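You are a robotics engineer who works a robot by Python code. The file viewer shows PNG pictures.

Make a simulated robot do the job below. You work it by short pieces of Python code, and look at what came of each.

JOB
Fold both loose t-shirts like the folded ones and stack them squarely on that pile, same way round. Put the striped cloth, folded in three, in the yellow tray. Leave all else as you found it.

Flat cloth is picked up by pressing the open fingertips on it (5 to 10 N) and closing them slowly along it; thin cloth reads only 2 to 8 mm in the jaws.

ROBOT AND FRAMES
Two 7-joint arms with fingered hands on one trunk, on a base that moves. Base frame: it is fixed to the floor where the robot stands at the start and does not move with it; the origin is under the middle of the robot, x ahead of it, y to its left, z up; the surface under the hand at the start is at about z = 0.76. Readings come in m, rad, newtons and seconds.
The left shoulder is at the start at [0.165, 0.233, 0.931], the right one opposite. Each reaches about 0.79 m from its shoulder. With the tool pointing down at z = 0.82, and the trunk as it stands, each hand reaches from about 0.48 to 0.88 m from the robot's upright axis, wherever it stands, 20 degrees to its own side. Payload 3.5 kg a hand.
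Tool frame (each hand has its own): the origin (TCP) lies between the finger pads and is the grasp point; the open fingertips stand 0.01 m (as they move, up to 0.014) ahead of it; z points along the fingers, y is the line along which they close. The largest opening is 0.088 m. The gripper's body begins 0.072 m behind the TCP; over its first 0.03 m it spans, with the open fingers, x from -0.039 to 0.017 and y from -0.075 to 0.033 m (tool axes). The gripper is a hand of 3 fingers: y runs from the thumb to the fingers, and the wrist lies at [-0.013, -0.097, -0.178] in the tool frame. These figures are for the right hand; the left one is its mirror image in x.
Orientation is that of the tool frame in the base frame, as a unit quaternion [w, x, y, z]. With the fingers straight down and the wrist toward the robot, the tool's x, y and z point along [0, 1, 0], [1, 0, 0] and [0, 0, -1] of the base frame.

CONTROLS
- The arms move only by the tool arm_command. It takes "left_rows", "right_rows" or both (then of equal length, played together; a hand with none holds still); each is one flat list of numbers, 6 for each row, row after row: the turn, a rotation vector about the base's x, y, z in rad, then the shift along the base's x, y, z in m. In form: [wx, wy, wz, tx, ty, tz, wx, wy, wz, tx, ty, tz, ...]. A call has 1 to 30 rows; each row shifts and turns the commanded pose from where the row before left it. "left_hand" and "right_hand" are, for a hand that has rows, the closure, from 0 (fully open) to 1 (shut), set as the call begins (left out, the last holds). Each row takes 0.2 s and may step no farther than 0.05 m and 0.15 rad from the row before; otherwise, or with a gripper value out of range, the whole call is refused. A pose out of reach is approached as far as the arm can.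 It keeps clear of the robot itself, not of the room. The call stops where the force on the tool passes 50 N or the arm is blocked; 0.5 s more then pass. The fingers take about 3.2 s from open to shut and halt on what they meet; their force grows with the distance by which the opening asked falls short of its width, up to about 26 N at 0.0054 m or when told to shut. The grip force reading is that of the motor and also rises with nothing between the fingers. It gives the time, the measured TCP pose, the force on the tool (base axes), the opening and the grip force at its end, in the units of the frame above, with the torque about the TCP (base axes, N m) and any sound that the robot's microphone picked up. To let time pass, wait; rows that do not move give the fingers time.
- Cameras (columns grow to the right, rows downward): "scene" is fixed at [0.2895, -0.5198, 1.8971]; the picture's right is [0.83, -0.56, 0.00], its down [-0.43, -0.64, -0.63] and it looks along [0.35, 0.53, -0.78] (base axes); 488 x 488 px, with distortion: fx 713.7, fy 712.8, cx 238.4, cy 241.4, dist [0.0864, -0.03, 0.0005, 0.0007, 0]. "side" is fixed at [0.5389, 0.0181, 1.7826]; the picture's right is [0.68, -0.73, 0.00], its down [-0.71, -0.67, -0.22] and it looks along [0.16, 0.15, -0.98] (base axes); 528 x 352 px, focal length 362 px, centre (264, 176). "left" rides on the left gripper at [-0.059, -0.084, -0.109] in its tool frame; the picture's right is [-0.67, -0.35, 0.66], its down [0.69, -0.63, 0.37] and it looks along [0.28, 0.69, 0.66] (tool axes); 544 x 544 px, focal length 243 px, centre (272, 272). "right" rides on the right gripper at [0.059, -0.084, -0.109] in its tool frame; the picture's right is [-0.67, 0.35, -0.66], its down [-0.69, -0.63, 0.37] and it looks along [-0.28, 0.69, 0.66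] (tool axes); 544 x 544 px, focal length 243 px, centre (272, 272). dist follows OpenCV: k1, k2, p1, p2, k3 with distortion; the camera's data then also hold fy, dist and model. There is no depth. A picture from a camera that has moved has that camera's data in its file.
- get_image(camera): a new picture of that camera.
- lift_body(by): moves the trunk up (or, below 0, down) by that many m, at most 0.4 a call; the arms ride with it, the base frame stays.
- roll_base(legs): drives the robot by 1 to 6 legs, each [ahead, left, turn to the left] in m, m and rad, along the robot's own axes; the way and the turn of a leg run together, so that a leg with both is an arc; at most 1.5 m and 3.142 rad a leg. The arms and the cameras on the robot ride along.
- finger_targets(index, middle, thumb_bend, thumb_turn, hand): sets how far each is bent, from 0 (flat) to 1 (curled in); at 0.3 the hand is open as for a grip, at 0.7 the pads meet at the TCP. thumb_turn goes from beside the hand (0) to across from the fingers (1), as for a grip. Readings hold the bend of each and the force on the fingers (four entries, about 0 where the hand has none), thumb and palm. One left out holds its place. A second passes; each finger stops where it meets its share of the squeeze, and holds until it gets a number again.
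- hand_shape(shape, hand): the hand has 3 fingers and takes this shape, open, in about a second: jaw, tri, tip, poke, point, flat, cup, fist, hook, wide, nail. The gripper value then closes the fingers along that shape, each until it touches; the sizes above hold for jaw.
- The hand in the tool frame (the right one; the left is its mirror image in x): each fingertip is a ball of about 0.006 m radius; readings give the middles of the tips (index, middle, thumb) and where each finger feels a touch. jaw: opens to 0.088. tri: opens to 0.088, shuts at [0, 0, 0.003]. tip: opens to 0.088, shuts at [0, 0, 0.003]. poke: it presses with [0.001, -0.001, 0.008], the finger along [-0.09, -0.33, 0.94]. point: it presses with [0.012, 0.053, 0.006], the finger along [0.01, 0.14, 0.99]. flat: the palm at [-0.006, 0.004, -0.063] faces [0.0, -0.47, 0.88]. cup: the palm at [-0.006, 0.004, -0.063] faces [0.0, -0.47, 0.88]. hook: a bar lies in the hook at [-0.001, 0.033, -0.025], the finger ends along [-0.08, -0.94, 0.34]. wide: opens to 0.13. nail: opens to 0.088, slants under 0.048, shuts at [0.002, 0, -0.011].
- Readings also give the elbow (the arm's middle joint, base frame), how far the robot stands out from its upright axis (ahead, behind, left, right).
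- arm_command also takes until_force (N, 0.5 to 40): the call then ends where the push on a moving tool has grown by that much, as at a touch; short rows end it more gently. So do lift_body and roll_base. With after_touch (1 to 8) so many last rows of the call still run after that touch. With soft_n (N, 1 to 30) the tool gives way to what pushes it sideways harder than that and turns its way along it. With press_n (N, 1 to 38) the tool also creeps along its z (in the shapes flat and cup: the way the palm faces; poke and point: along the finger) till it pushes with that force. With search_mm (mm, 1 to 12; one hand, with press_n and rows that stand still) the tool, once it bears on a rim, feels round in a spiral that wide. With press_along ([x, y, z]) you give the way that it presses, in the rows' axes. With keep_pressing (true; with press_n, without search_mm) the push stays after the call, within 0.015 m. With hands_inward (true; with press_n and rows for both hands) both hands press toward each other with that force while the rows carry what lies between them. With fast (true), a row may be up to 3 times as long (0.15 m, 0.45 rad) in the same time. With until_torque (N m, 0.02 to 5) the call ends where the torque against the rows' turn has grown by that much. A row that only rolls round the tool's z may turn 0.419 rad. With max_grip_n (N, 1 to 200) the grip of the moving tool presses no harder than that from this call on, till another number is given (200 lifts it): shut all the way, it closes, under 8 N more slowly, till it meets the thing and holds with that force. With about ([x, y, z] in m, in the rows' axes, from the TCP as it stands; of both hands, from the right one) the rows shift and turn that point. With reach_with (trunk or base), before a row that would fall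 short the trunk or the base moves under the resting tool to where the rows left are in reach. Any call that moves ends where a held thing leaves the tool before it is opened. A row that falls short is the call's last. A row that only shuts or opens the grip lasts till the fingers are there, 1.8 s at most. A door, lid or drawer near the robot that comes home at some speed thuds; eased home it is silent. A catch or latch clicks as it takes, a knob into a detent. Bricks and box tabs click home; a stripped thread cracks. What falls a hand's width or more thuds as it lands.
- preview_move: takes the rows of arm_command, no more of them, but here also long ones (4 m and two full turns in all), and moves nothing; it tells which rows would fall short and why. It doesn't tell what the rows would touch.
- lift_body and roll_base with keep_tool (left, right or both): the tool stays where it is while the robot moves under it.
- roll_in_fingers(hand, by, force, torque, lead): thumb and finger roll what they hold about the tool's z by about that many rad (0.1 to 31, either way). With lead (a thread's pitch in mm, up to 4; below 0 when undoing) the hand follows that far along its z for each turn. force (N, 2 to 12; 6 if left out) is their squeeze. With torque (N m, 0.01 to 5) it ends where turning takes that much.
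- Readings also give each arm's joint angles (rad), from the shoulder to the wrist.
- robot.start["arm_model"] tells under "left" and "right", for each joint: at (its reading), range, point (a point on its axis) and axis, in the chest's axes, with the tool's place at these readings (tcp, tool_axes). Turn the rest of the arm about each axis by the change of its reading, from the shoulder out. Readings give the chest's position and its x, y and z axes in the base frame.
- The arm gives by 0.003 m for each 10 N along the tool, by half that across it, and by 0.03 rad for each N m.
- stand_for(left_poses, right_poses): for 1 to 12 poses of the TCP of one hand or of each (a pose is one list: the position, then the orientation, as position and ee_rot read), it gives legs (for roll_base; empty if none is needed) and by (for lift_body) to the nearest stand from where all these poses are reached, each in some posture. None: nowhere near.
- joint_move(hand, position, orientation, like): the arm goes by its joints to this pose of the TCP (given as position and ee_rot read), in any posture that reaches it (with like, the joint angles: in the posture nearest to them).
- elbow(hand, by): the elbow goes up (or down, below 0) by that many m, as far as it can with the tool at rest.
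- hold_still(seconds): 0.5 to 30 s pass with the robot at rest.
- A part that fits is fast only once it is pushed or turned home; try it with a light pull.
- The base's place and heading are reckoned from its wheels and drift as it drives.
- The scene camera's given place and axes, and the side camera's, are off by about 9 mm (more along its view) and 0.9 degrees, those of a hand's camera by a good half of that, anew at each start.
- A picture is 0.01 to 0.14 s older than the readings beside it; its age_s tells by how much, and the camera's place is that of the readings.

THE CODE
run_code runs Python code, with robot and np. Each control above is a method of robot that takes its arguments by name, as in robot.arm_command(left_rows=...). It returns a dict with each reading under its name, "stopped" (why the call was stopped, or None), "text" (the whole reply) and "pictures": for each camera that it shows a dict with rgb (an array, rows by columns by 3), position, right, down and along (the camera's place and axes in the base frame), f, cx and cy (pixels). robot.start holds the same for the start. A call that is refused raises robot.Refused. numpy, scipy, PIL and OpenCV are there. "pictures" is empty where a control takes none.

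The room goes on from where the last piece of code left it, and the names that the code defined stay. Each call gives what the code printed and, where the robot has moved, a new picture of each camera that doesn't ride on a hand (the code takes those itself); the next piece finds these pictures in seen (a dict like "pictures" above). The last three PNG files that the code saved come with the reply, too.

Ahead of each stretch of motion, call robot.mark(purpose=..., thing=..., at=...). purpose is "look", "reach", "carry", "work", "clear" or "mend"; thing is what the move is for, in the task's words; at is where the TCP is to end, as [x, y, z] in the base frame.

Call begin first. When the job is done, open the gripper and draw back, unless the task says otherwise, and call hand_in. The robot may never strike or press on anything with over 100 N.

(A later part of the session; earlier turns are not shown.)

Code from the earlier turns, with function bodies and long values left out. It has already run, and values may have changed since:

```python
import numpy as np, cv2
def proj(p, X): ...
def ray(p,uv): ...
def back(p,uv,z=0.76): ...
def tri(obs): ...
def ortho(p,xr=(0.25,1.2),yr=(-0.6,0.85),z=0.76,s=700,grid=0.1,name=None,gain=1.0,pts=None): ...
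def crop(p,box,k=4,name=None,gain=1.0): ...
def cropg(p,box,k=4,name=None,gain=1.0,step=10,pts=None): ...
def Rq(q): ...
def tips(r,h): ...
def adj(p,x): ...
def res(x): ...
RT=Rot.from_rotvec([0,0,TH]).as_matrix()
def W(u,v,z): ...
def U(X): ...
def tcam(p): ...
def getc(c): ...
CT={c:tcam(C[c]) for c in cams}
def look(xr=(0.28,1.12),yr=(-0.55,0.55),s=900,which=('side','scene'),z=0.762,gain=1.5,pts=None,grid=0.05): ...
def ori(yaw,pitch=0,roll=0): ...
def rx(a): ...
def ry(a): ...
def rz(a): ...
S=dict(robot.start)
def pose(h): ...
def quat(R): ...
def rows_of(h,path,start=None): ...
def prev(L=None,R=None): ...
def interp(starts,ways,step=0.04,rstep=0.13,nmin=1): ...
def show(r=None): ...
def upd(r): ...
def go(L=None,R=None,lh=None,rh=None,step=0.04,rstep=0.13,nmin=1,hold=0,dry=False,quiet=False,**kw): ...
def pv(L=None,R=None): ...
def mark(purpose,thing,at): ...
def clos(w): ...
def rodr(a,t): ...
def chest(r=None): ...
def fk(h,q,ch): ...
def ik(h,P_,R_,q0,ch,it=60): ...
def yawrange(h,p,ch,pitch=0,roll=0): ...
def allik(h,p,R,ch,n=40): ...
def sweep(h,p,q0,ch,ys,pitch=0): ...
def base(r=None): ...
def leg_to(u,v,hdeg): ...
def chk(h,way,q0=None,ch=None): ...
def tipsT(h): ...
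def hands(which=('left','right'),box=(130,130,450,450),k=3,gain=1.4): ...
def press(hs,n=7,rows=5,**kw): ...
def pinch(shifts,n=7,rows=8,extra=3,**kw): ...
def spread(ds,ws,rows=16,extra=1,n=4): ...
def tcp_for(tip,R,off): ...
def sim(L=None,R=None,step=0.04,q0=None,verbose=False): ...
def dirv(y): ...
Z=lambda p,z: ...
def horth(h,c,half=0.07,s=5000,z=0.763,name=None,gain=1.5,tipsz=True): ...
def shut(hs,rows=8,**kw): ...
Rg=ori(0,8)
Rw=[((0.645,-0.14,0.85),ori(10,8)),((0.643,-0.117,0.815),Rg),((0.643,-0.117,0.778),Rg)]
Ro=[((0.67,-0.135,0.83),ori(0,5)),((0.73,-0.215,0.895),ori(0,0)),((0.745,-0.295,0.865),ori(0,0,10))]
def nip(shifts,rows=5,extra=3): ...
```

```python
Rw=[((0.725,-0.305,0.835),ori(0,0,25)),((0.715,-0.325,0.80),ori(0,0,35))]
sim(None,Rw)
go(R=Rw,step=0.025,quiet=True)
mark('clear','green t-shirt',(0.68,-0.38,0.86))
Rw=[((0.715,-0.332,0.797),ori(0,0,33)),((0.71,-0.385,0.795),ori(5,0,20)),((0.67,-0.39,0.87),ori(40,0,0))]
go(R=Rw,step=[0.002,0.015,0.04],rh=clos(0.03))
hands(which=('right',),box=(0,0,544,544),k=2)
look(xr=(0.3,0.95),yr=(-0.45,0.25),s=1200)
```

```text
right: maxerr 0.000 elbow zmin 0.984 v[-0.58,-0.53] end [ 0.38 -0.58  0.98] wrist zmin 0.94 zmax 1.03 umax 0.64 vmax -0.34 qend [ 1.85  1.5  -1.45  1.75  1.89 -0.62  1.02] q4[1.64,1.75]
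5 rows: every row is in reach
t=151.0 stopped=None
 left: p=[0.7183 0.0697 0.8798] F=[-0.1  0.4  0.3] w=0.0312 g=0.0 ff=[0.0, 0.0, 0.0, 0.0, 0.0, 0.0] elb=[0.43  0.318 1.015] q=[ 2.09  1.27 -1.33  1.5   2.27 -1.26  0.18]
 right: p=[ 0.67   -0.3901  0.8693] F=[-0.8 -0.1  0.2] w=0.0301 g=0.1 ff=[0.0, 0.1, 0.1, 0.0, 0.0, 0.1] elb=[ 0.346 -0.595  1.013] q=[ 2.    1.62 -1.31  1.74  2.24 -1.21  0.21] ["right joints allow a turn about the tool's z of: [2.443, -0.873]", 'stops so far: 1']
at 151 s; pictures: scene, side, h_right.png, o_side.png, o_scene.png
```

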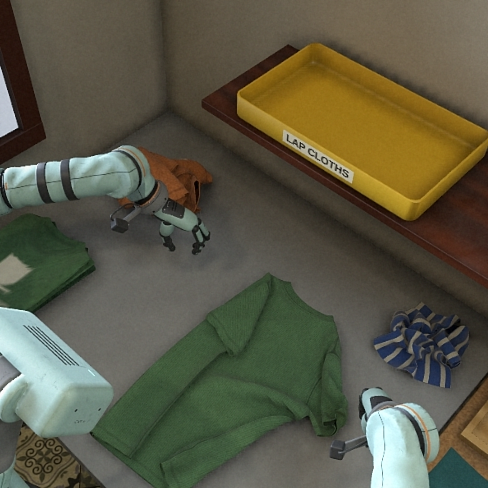

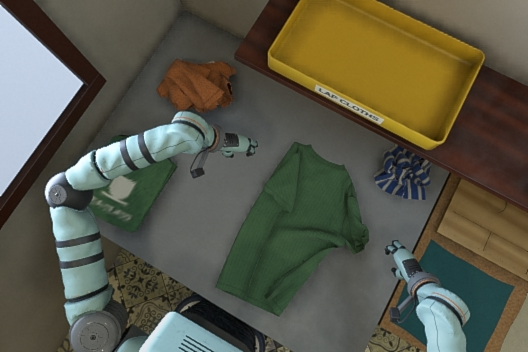

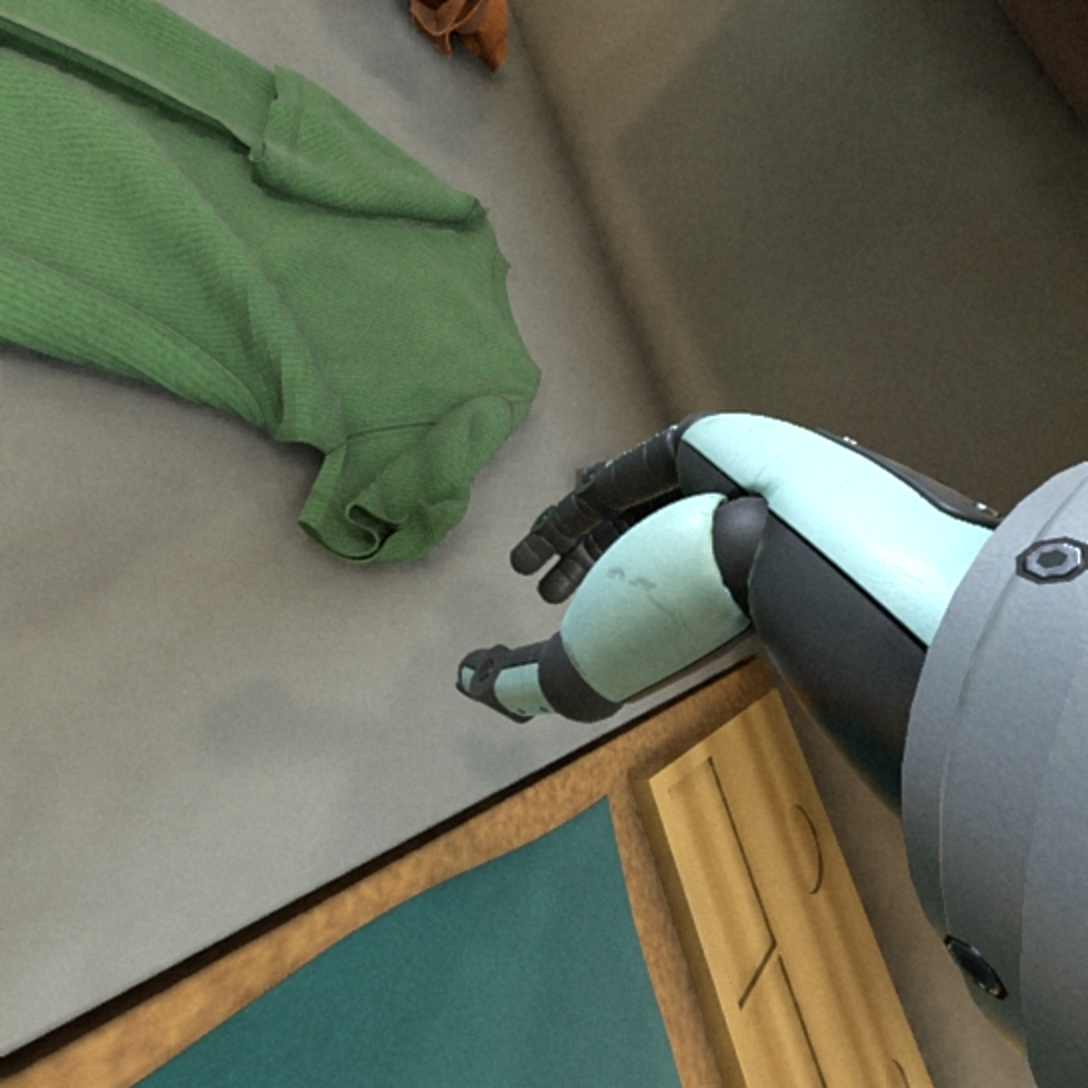

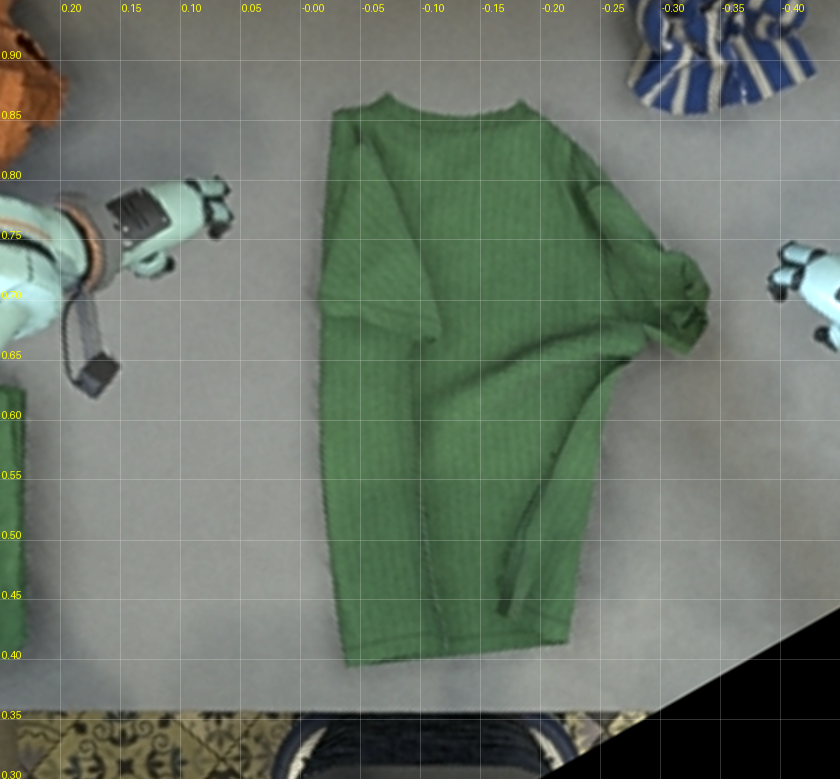

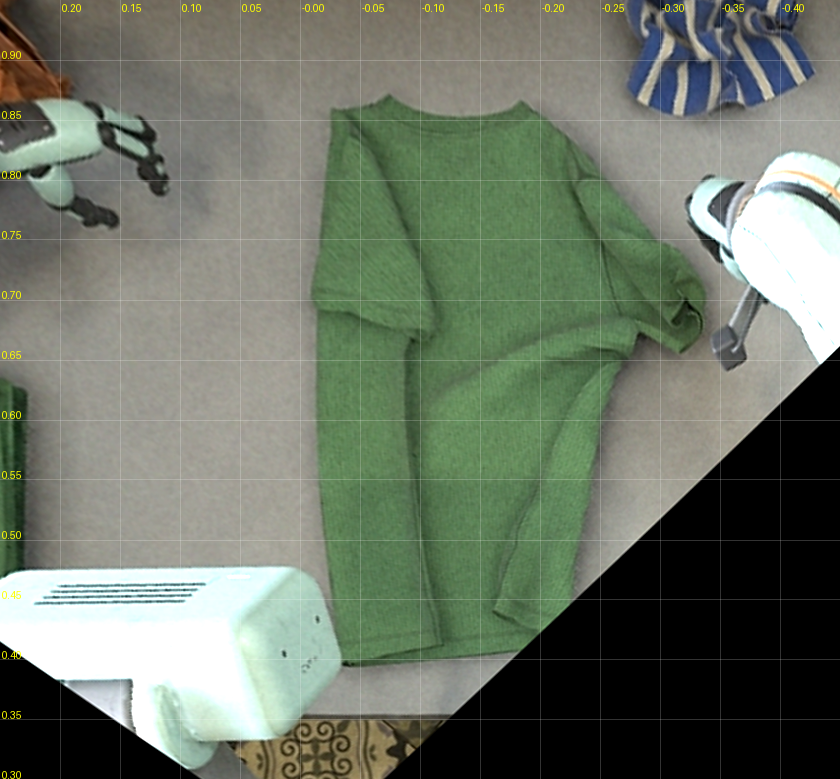

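```python
cropg(CT['right'],(130,170,290,300),7,'c1.png',2.0,10)
cropg(CT['scene'],(280,310,370,450),8,'c2.png',2.2,10)
cropg(CT['side'],(320,170,385,265),11,'c3.png',2.4,10)
```

```text
at 151 s; pictures: c1.png, c2.png, c3.png
```

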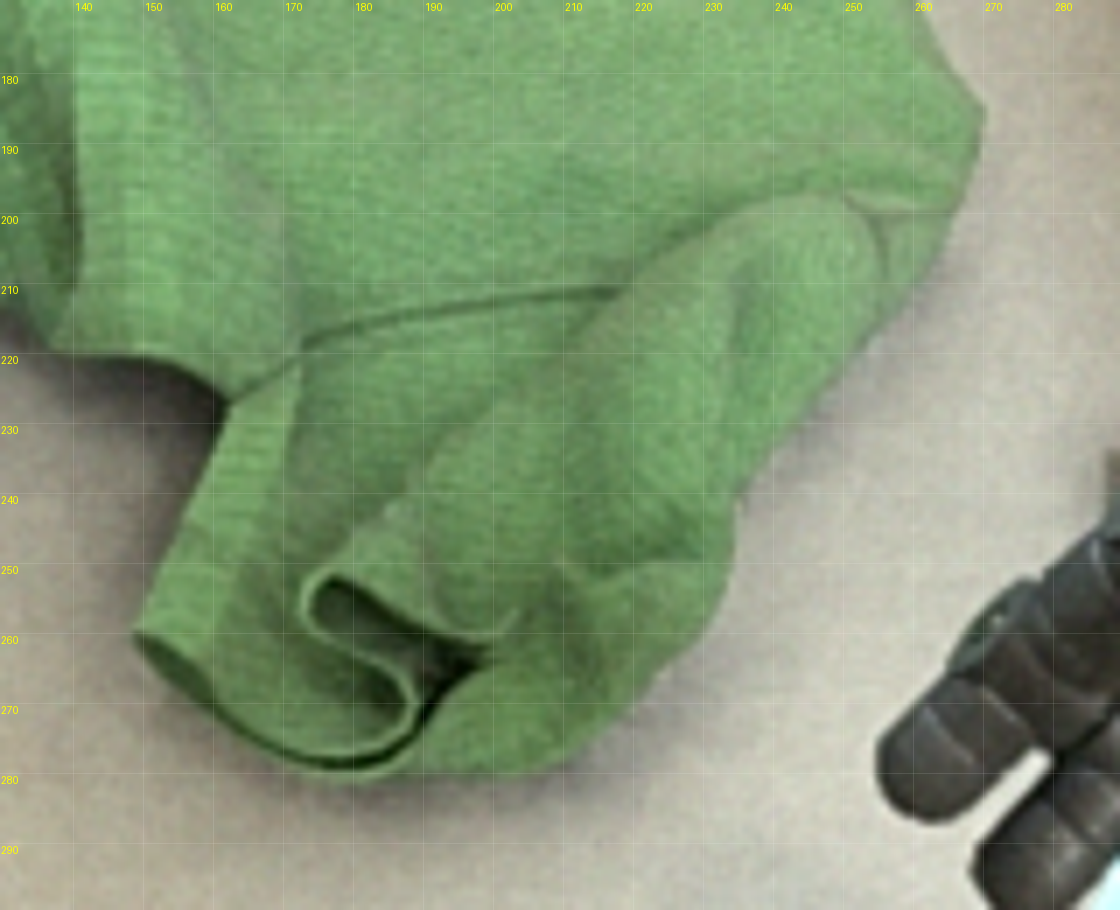

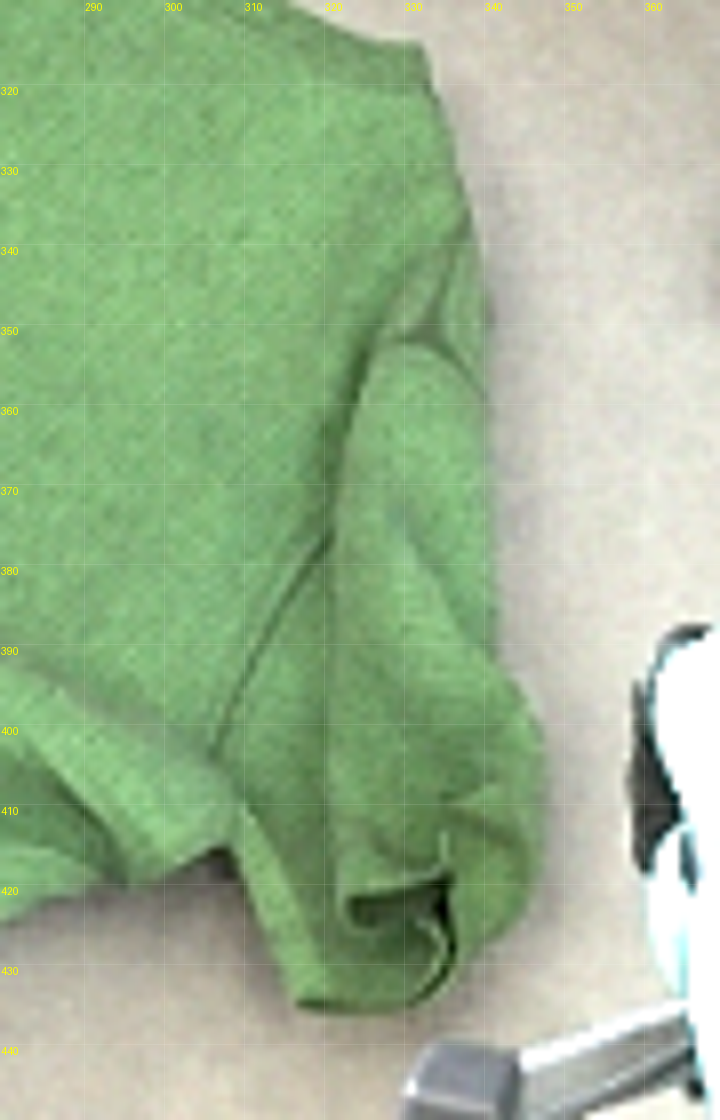

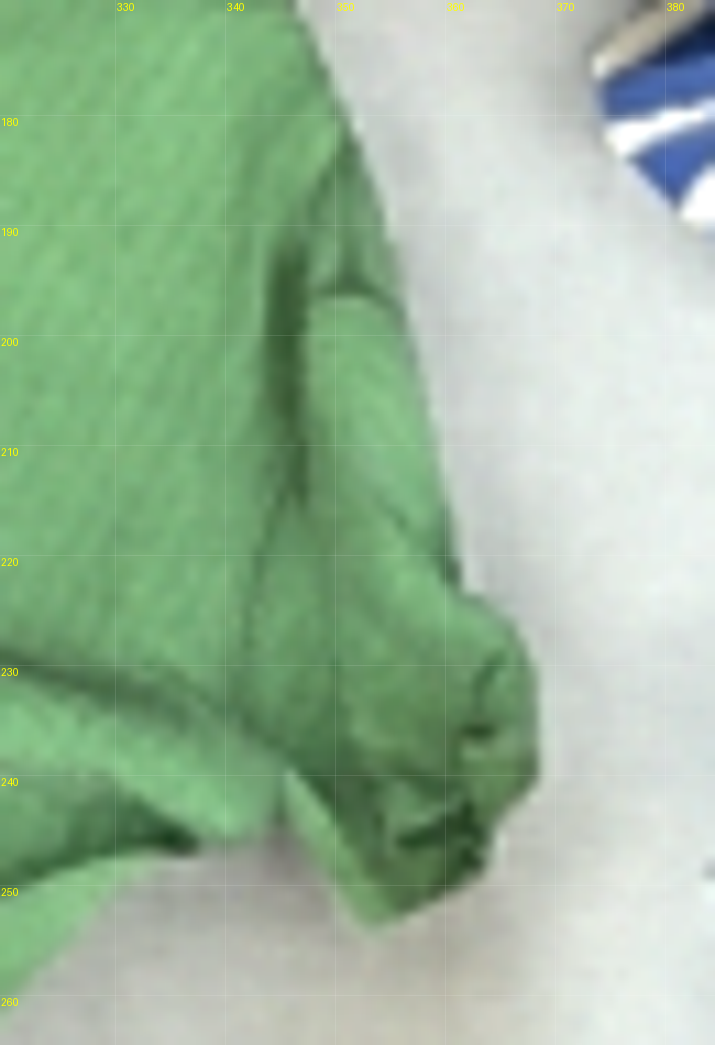

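```python
print(tri([(CT['right'],(176,253)),(CT['scene'],(323,422)),(CT['side'],(356,246))]))
Lg=ori(-95,4)
Lw=[((0.52,-0.08,0.88),ori(-80)),((0.457,-0.17,0.83),Lg),((0.456,-0.174,0.779),Lg)]
Lo=[((0.44,-0.215,0.815),ori(-95,0)),((0.405,-0.262,0.80),ori(-90,-10))]
sim(Lw+Lo,None)
```

```text
(array([ 0.6741, -0.3147,  0.7794]), [np.float64(0.0006949110580905033), np.float64(0.0013765597124051642), np.float64(0.0009575857540154705)])
 left: maxerr 0.000 elbow zmin 0.972 v[0.08,0.33] end [0.49 0.08 1.04] wrist zmin 0.95 zmax 1.06 umax 0.64 vmax 0.14 qend [ 2.37  0.45 -1.45  1.91  1.97 -1.07  0.73] q4[1.63,2.15]
17 rows: every row is in reach
at 151 s; pictures: scene, side
```

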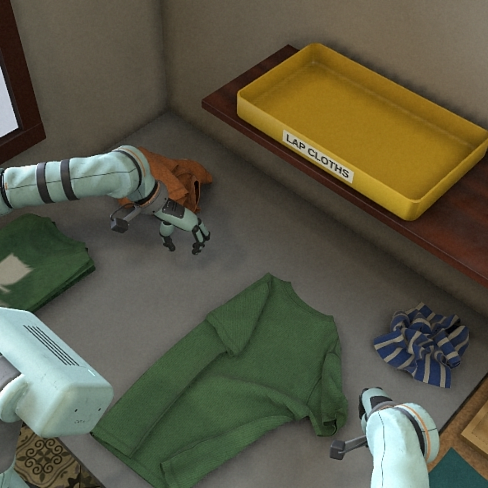

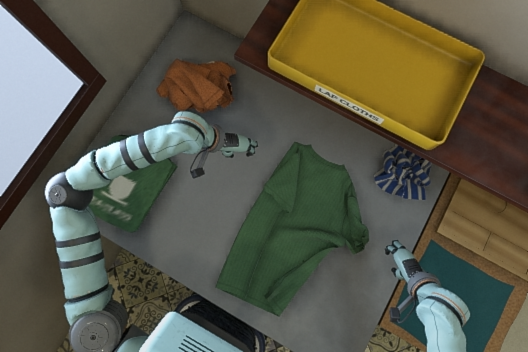

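```python
fo=np.mean(S['left_fingertips'][:2],axis=0)
R1=ori(-70,-6,4)
way=[(tcp_for((0.712,0.015,0.81),R1,fo),R1),(tcp_for((0.714,0.005,0.7805),R1,fo),R1),(tcp_for((0.727,-0.05,0.7805),R1,fo),R1)]
sim(way,None,[0.04,0.03,0.012])
mark('mend','green t-shirt',(0.755,-0.17,0.785))
go(L=way,step=[0.04,0.03,0.012])
hands(box=(0,0,544,544),k=2)
look(xr=(0.3,0.95),yr=(-0.45,0.25),s=1200,which=('scene',))
```

```text
left: maxerr 0.000 elbow zmin 0.971 v[0.24,0.31] end [0.49 0.24 0.97] wrist zmin 0.97 zmax 1.04 umax 0.69 vmax 0.14 qend [ 1.99  0.94 -1.36  1.38  2.17 -1.22 -0.06] q4[1.38,1.51]
10 rows: every row is in reach
t=154.2 stopped=None
 left: p=[ 0.7186 -0.0311  0.7849] F=[-0.3  0.5 -0.3] w=0.0312 g=0.1 ff=[0.0, 0.0, 0.1, 0.0, 0.0, 0.0] elb=[0.485 0.248 0.973] q=[ 2.    0.96 -1.36  1.41  2.16 -1.21 -0.05]
 right: p=[ 0.6698 -0.3901  0.8692] F=[-1.1 -0.6  0.9] w=0.0301 g=0.0 ff=[0.0, 0.0, 0.0, 0.0, 0.0, 0.1] elb=[ 0.346 -0.595  1.013] q=[ 2.    1.62 -1.3   1.74  2.24 -1.22  0.21] ["left joints allow a turn about the tool's z of: [1.047, -2.618]", 'stops so far: 1']
at 154 s; pictures: scene, side, h_left.png, h_right.png, o_scene.png
```

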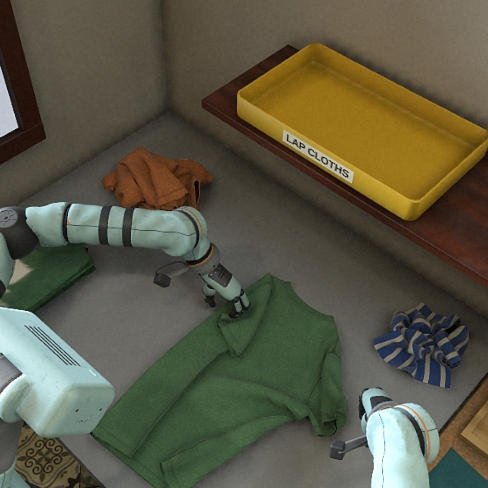

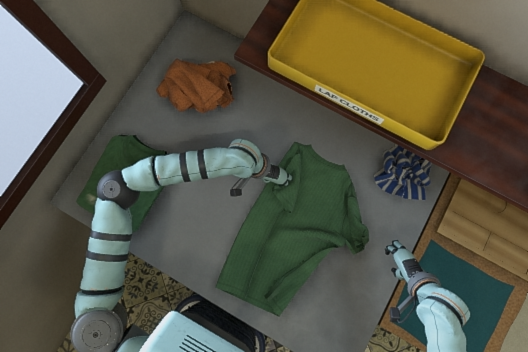

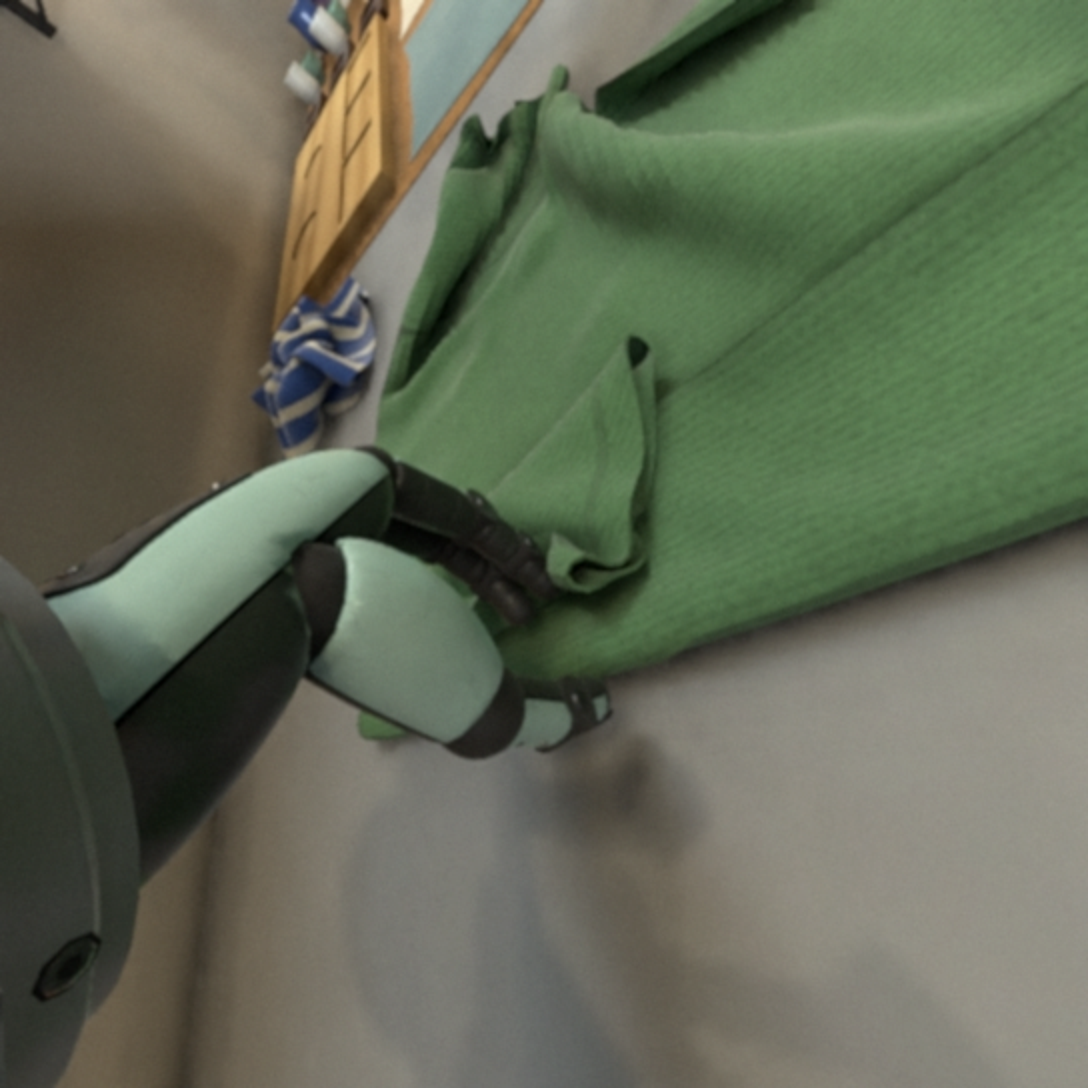

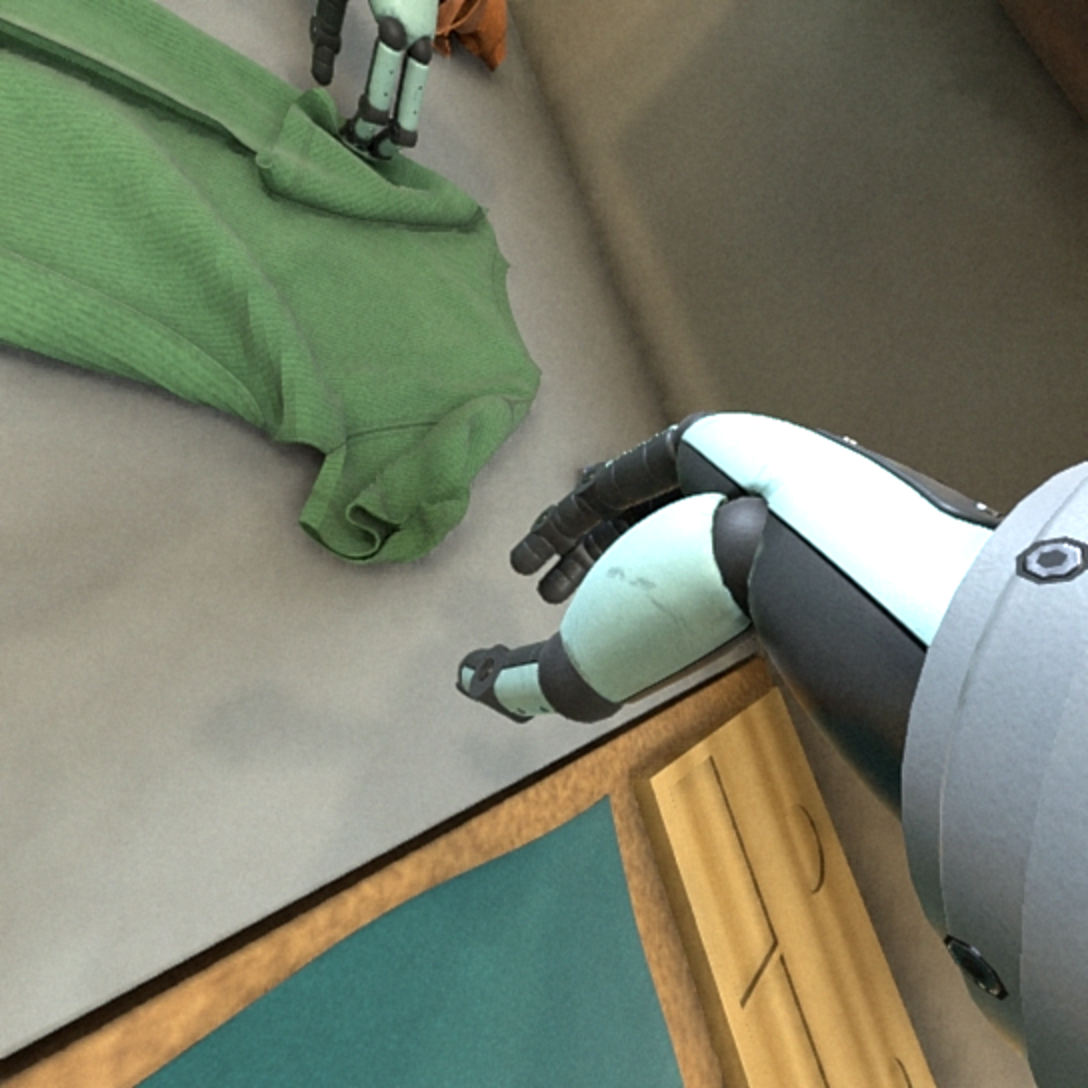

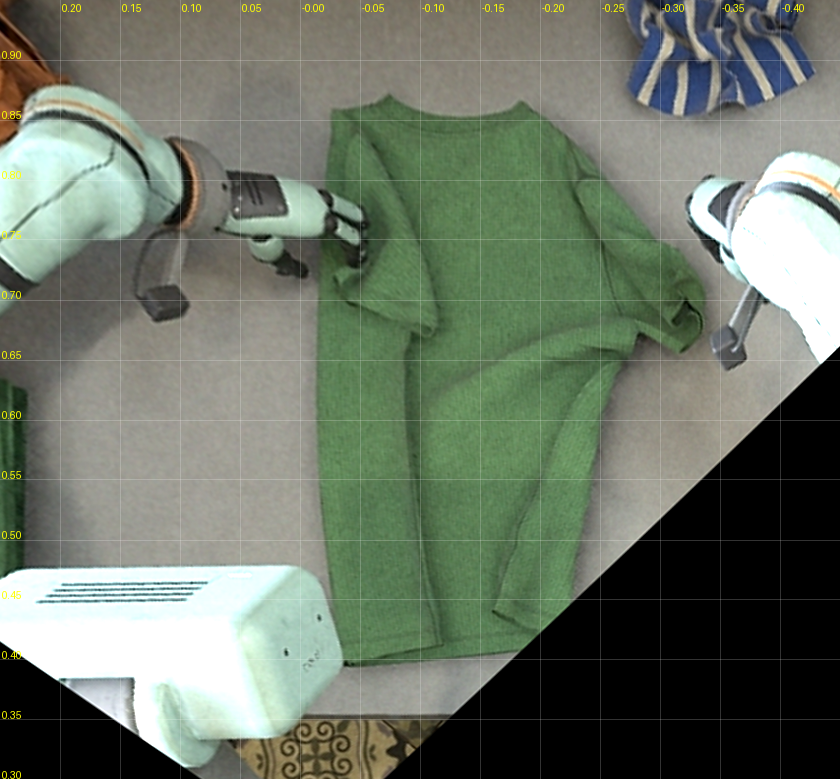

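```python
R1=ori(-70,-6,6)
way=[(tcp_for((0.735,-0.12,0.780),R1,fo),R1),(tcp_for((0.745,-0.205,0.779),R1,fo),R1),((0.70,-0.19,0.84),ori(-72,0,4))]
go(L=way+Lw[:2],step=[0.014,0.014,0.04,0.04,0.04],quiet=True)
mark('mend','green t-shirt',(0.456,-0.174,0.779))
show()
hands(which=('right',),box=(0,0,544,544),k=2)
horth('left',(0.45,-0.18),z=0.775,half=0.08)
look(xr=(0.3,0.95),yr=(-0.45,0.25),s=1200,which=('side',))
```

```text
t=159.7 stopped=None
 left: p=[ 0.4571 -0.1699  0.83  ] F=[-0.4  0.2  0.9] w=0.0312 g=0.0 ff=[0.1, 0.0, 0.0, 0.0, 0.0, 0.1] elb=[0.488 0.225 1.006] q=[ 2.12  0.91 -1.28  2.14  2.02 -0.97  0.32]
 right: p=[ 0.6698 -0.3903  0.8691] F=[-1.5 -0.5  1. ] w=0.0301 g=0.0 ff=[0.0, 0.0, 0.0, 0.1, 0.1, 0.0] elb=[ 0.346 -0.594  1.013] q=[ 2.    1.62 -1.31  1.74  2.24 -1.21  0.21] ["left joints allow a turn about the tool's z of: [1.222, -1.745]", 'stops so far: 1']
at 160 s; pictures: scene, side, h_right.png, h_left.png, o_side.png
```

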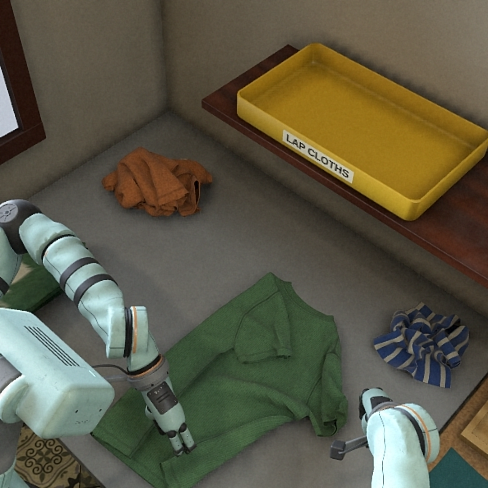

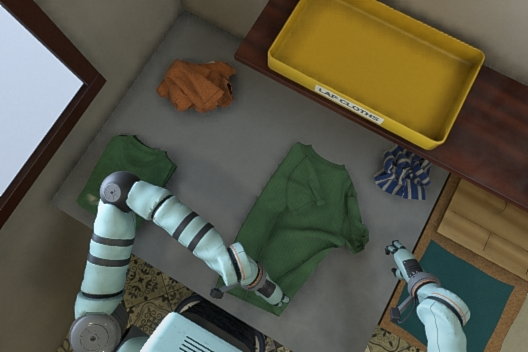

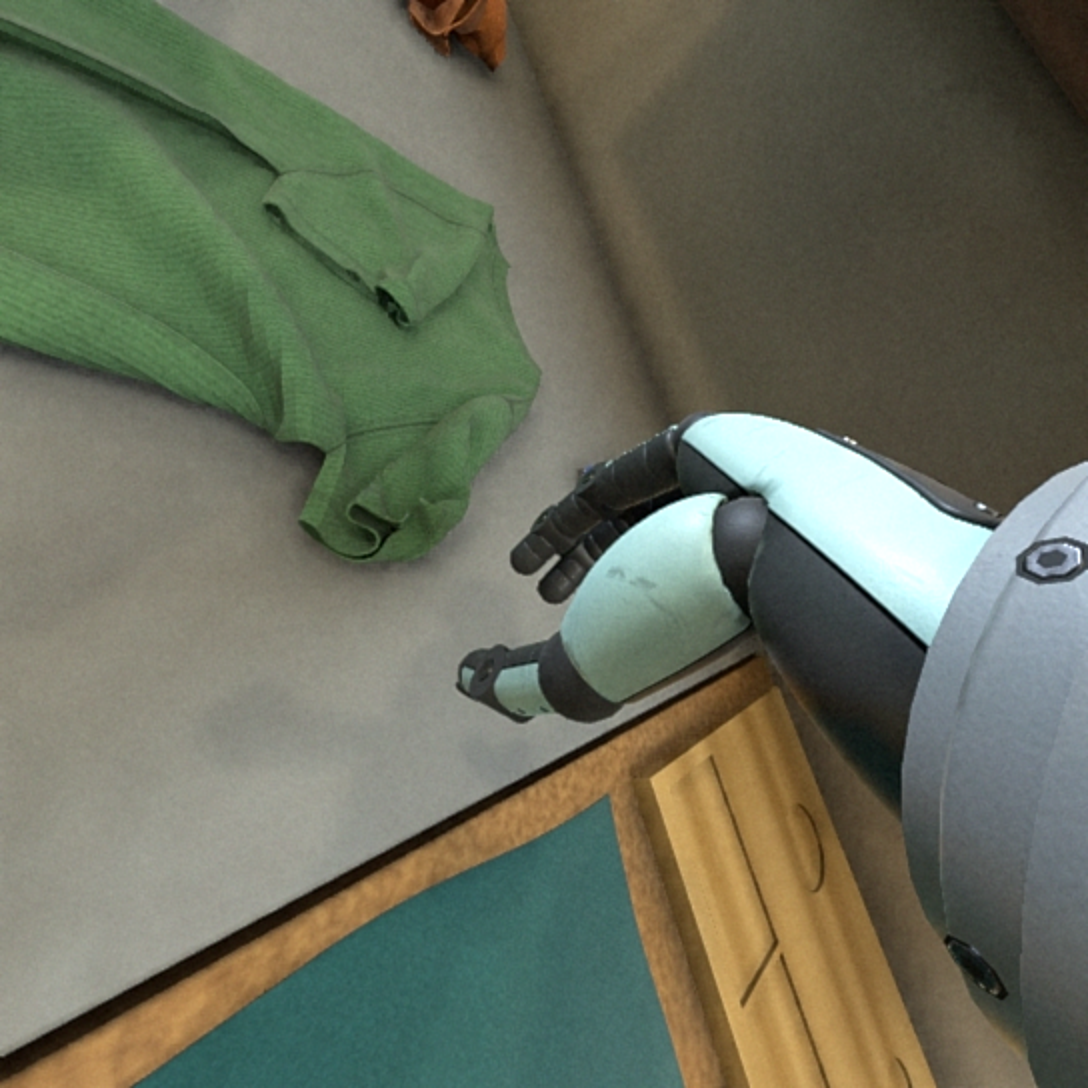

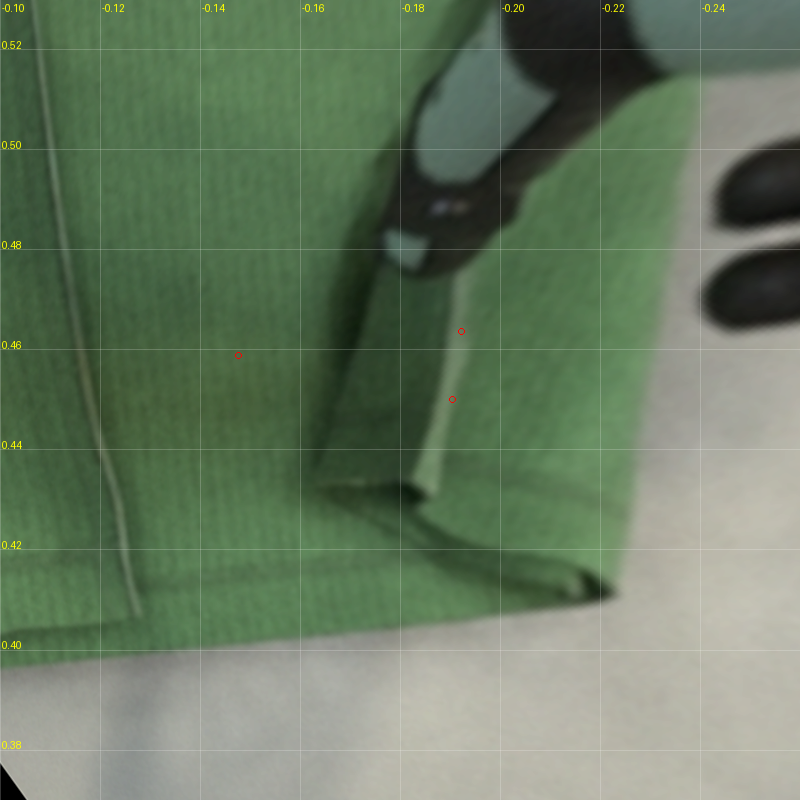

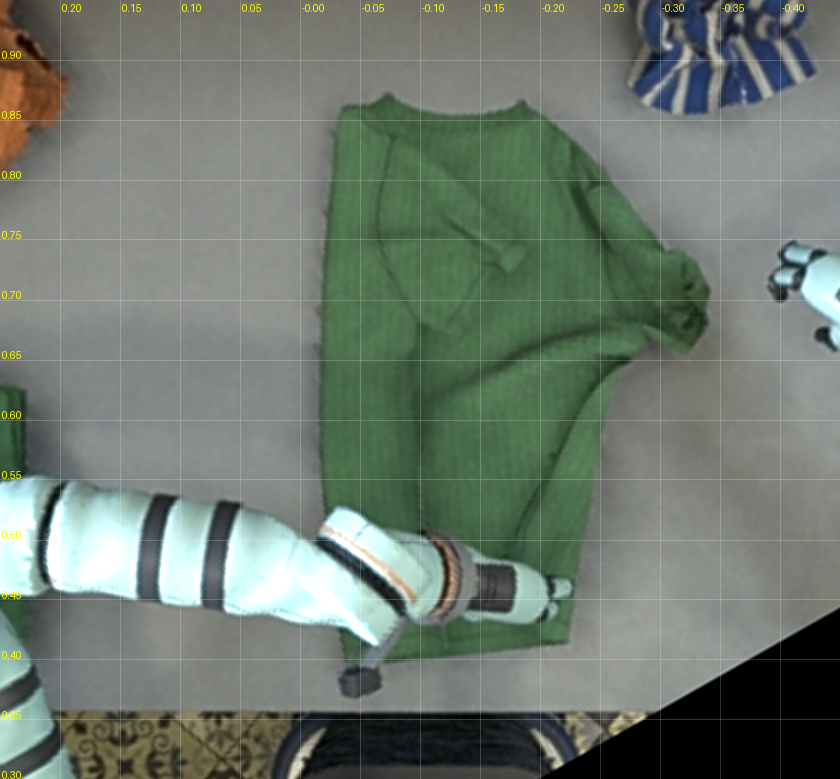

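```python
go(L=[((0.452,-0.177,0.779),Lg)],quiet=True)
nip({'left':(0,-0.005,0)},rows=5,extra=3)
go(L=[((0.435,-0.195,0.80),ori(-93,0)),((0.392,-0.215,0.805),ori(-90,0))],step=0.02)
hands(box=(0,0,544,544),k=2)
look(xr=(0.3,0.95),yr=(-0.45,0.25),s=1200,which=('side',))
```

```text
t=162.7 stopped=None
 left: p=[ 0.4516 -0.1815  0.7795] F=[0.5 1.  0.4] w=0.0000 g=26.2 ff=[0.0, 0.0, 0.0, 0.1, 0.0, 0.1] elb=[0.497 0.214 0.975] q=[ 2.04  0.84 -1.35  2.17  1.79 -0.89  0.41]
 right: p=[ 0.6698 -0.3903  0.8691] F=[-1.6 -0.3  0.8] w=0.0301 g=0.0 ff=[0.0, 0.1, 0.0, 0.0, 0.0, 0.0] elb=[ 0.346 -0.595  1.013] q=[ 2.    1.62 -1.31  1.74  2.24 -1.21  0.21] ["left joints allow a turn about the tool's z of: [1.571, -1.92]", 'stops so far: 1']
t=164.1 stopped=None
 left: p=[ 0.392 -0.216  0.805] F=[ 0.4  0.  -0.7] w=0.0000 g=26.3 ff=[0.0, 0.0, 0.1, 0.1, 0.1, 0.0] elb=[0.497 0.149 1.029] q=[ 2.26  0.68 -1.39  2.22  1.71 -0.97  0.87]
 right: p=[ 0.6697 -0.3905  0.8691] F=[-0.8 -0.7  0.7] w=0.0301 g=0.1 ff=[0.1, 0.0, 0.0, 0.0, 0.0, 0.1] elb=[ 0.347 -0.594  1.013] q=[ 2.    1.62 -1.31  1.74  2.24 -1.22  0.21] ["left joints allow a turn about the tool's z of: [1.571, -1.047]", 'stops so far: 1']
at 164 s; pictures: scene, side, h_left.png, h_right.png, o_side.png
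```

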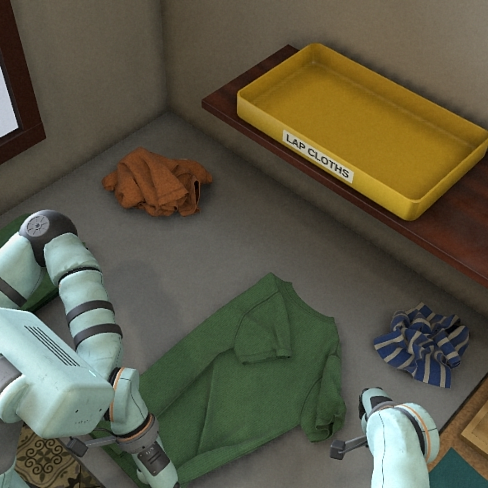

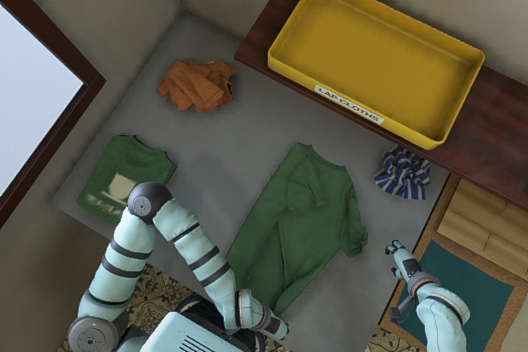

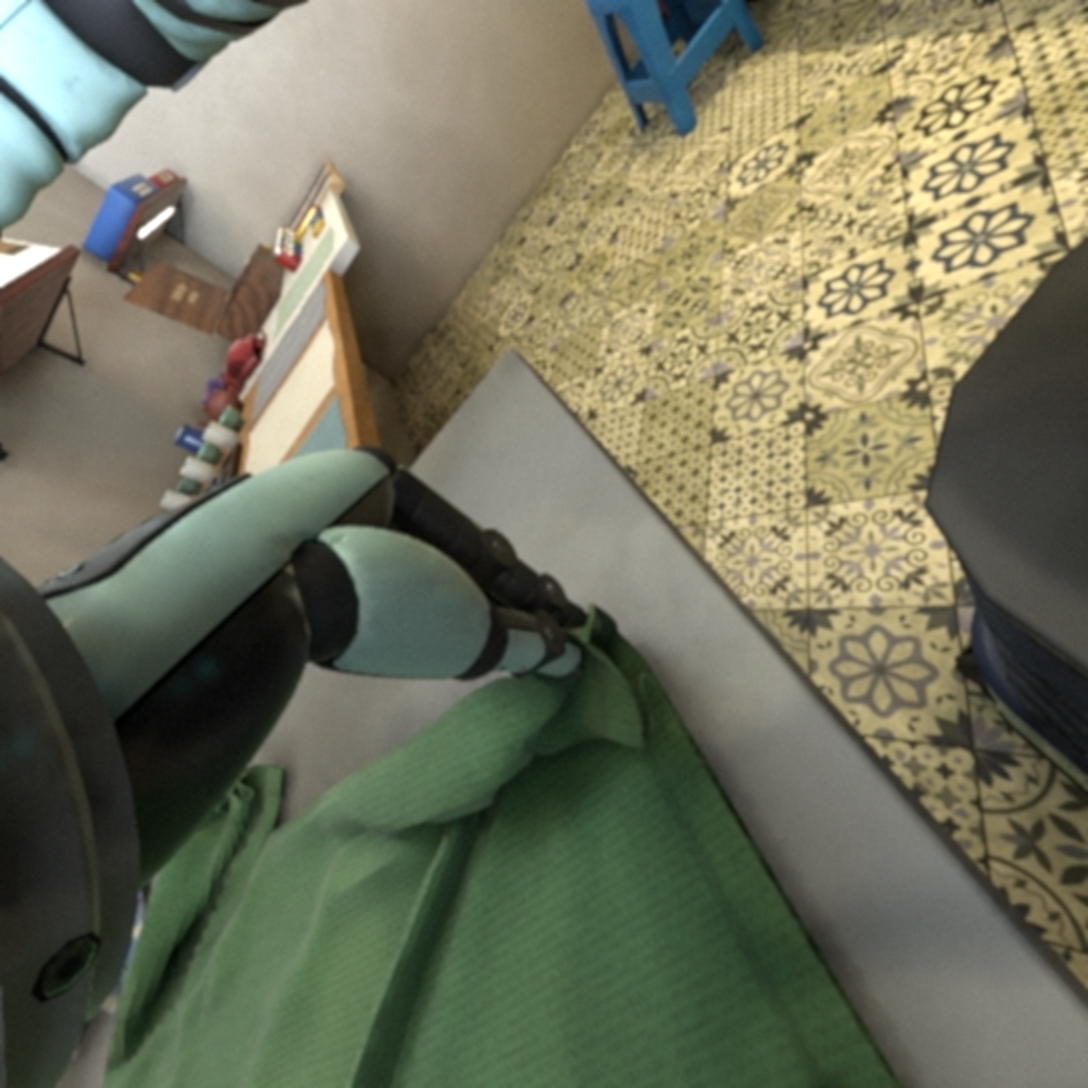

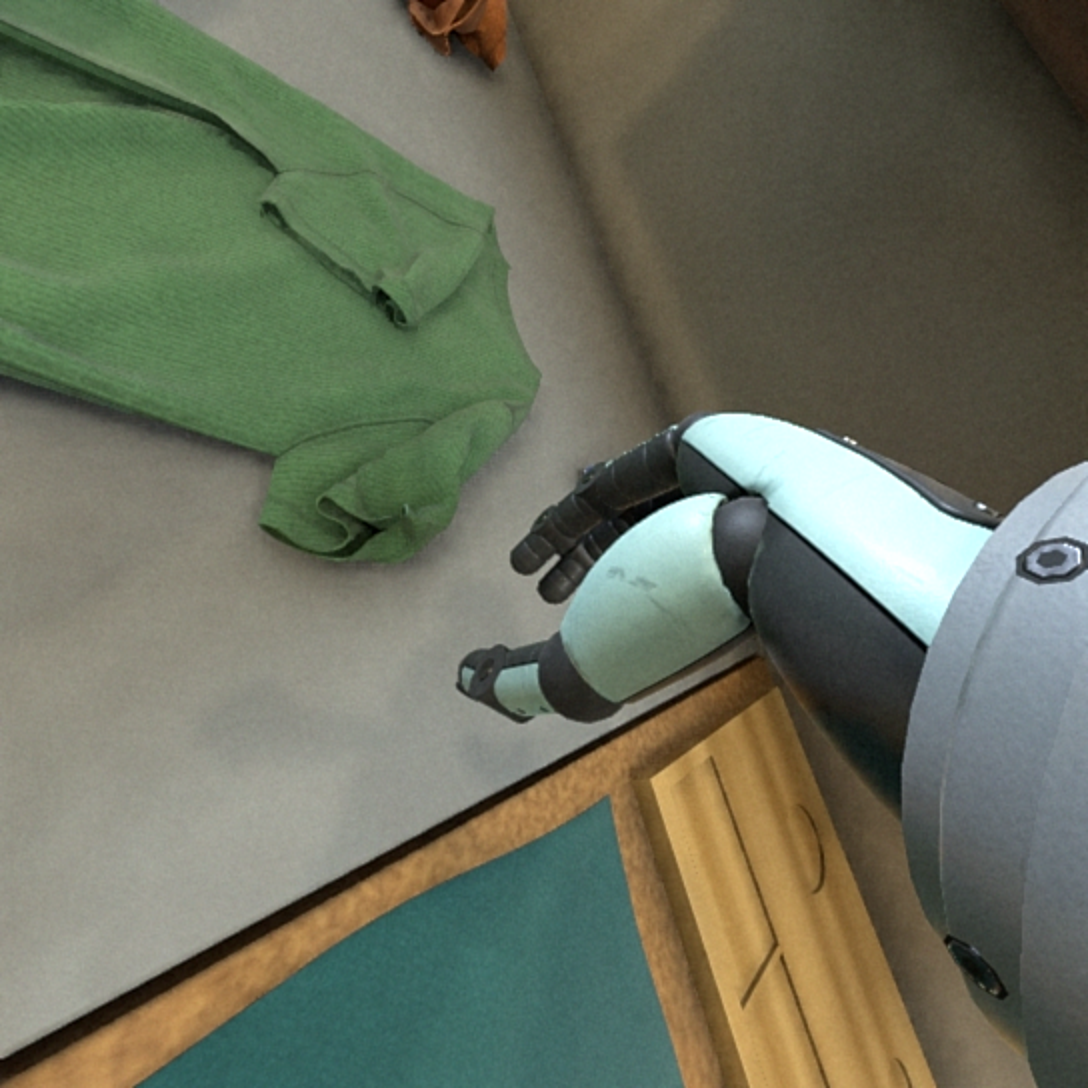

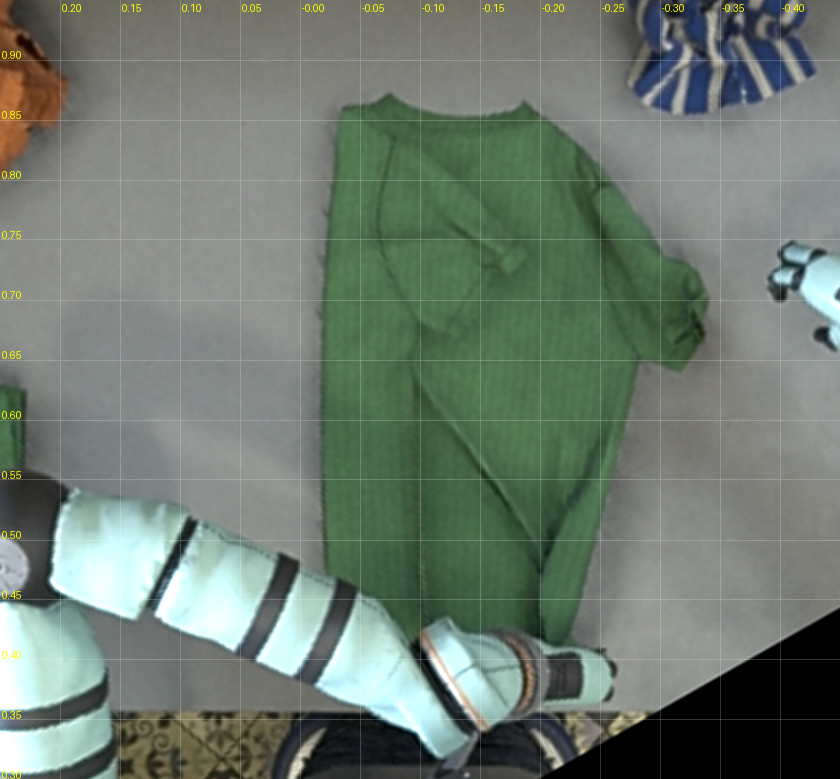

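```python
fo=np.mean(S['right_fingertips'][:2],axis=0)
R1=ori(-30,-10)
Rw=[(tcp_for((0.672,-0.295,0.83),R1,fo),R1),(tcp_for((0.675,-0.286,0.775),R1,fo),R1),(tcp_for((0.765,-0.372,0.774),R1,fo),R1),((0.74,-0.375,0.85),ori(10))]
Lw=[((0.394,-0.235,0.803),ori(-90,-5)),((0.396,-0.252,0.797),ori(-90,-10)),((0.396,-0.252,0.797),ori(-90,-10)),((0.396,-0.252,0.797),ori(-90,-10))]
sim(Lw,Rw,[0.04,0.03,0.012,0.04])
mark('mend','green t-shirt',Rw[2][0])
go(L=Lw,R=Rw,step=[0.04,0.03,0.012,0.04])
hands(which=('right',),box=(0,0,544,544),k=2)
look(xr=(0.3,0.95),yr=(-0.45,0.25),s=1200)
```

```text
left: maxerr 0.000 elbow zmin 1.027 v[0.08,0.15] end [0.49 0.08 1.04] wrist zmin 0.98 zmax 0.99 umax 0.41 vmax -0.12 qend [ 2.36  0.48 -1.44  1.97  1.94 -1.09  0.78] q4[1.97,2.21]
 right: maxerr 0.000 elbow zmin 1.003 v[-0.59,-0.49] end [ 0.4  -0.56  1.01] wrist zmin 0.97 zmax 1.05 umax 0.69 vmax -0.25 qend [ 2.06  1.39 -1.42  1.59  1.83 -1.23  0.91] q4[1.44,1.92]
29 rows: every row is in reach
t=170.7 stopped=None
 left: p=[ 0.3962 -0.2511  0.7966] F=[0.6 0.6 1.4] w=0.0000 g=26.1 ff=[0.0, 0.0, 0.1, 0.1, 0.0, 0.1] elb=[0.489 0.083 1.045] q=[ 2.37  0.48 -1.43  1.98  1.93 -1.09  0.8 ]
 right: p=[ 0.7407 -0.3748  0.8506] F=[-1.1 -1.1  0.7] w=0.0301 g=0.0 ff=[0.1, 0.1, 0.0, 0.0, 0.0, 0.0] elb=[ 0.401 -0.558  1.013] q=[ 2.07  1.4  -1.42  1.61  1.83 -1.24  0.92] ["left joints allow a turn about the tool's z of: [1.396, -0.698]", "right joints allow a turn about the tool's z of: [2.094, -1.571]", 'stops so far: 1']
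at 171 s; pictures: scene, side, h_right.png, o_side.png, o_scene.png
```

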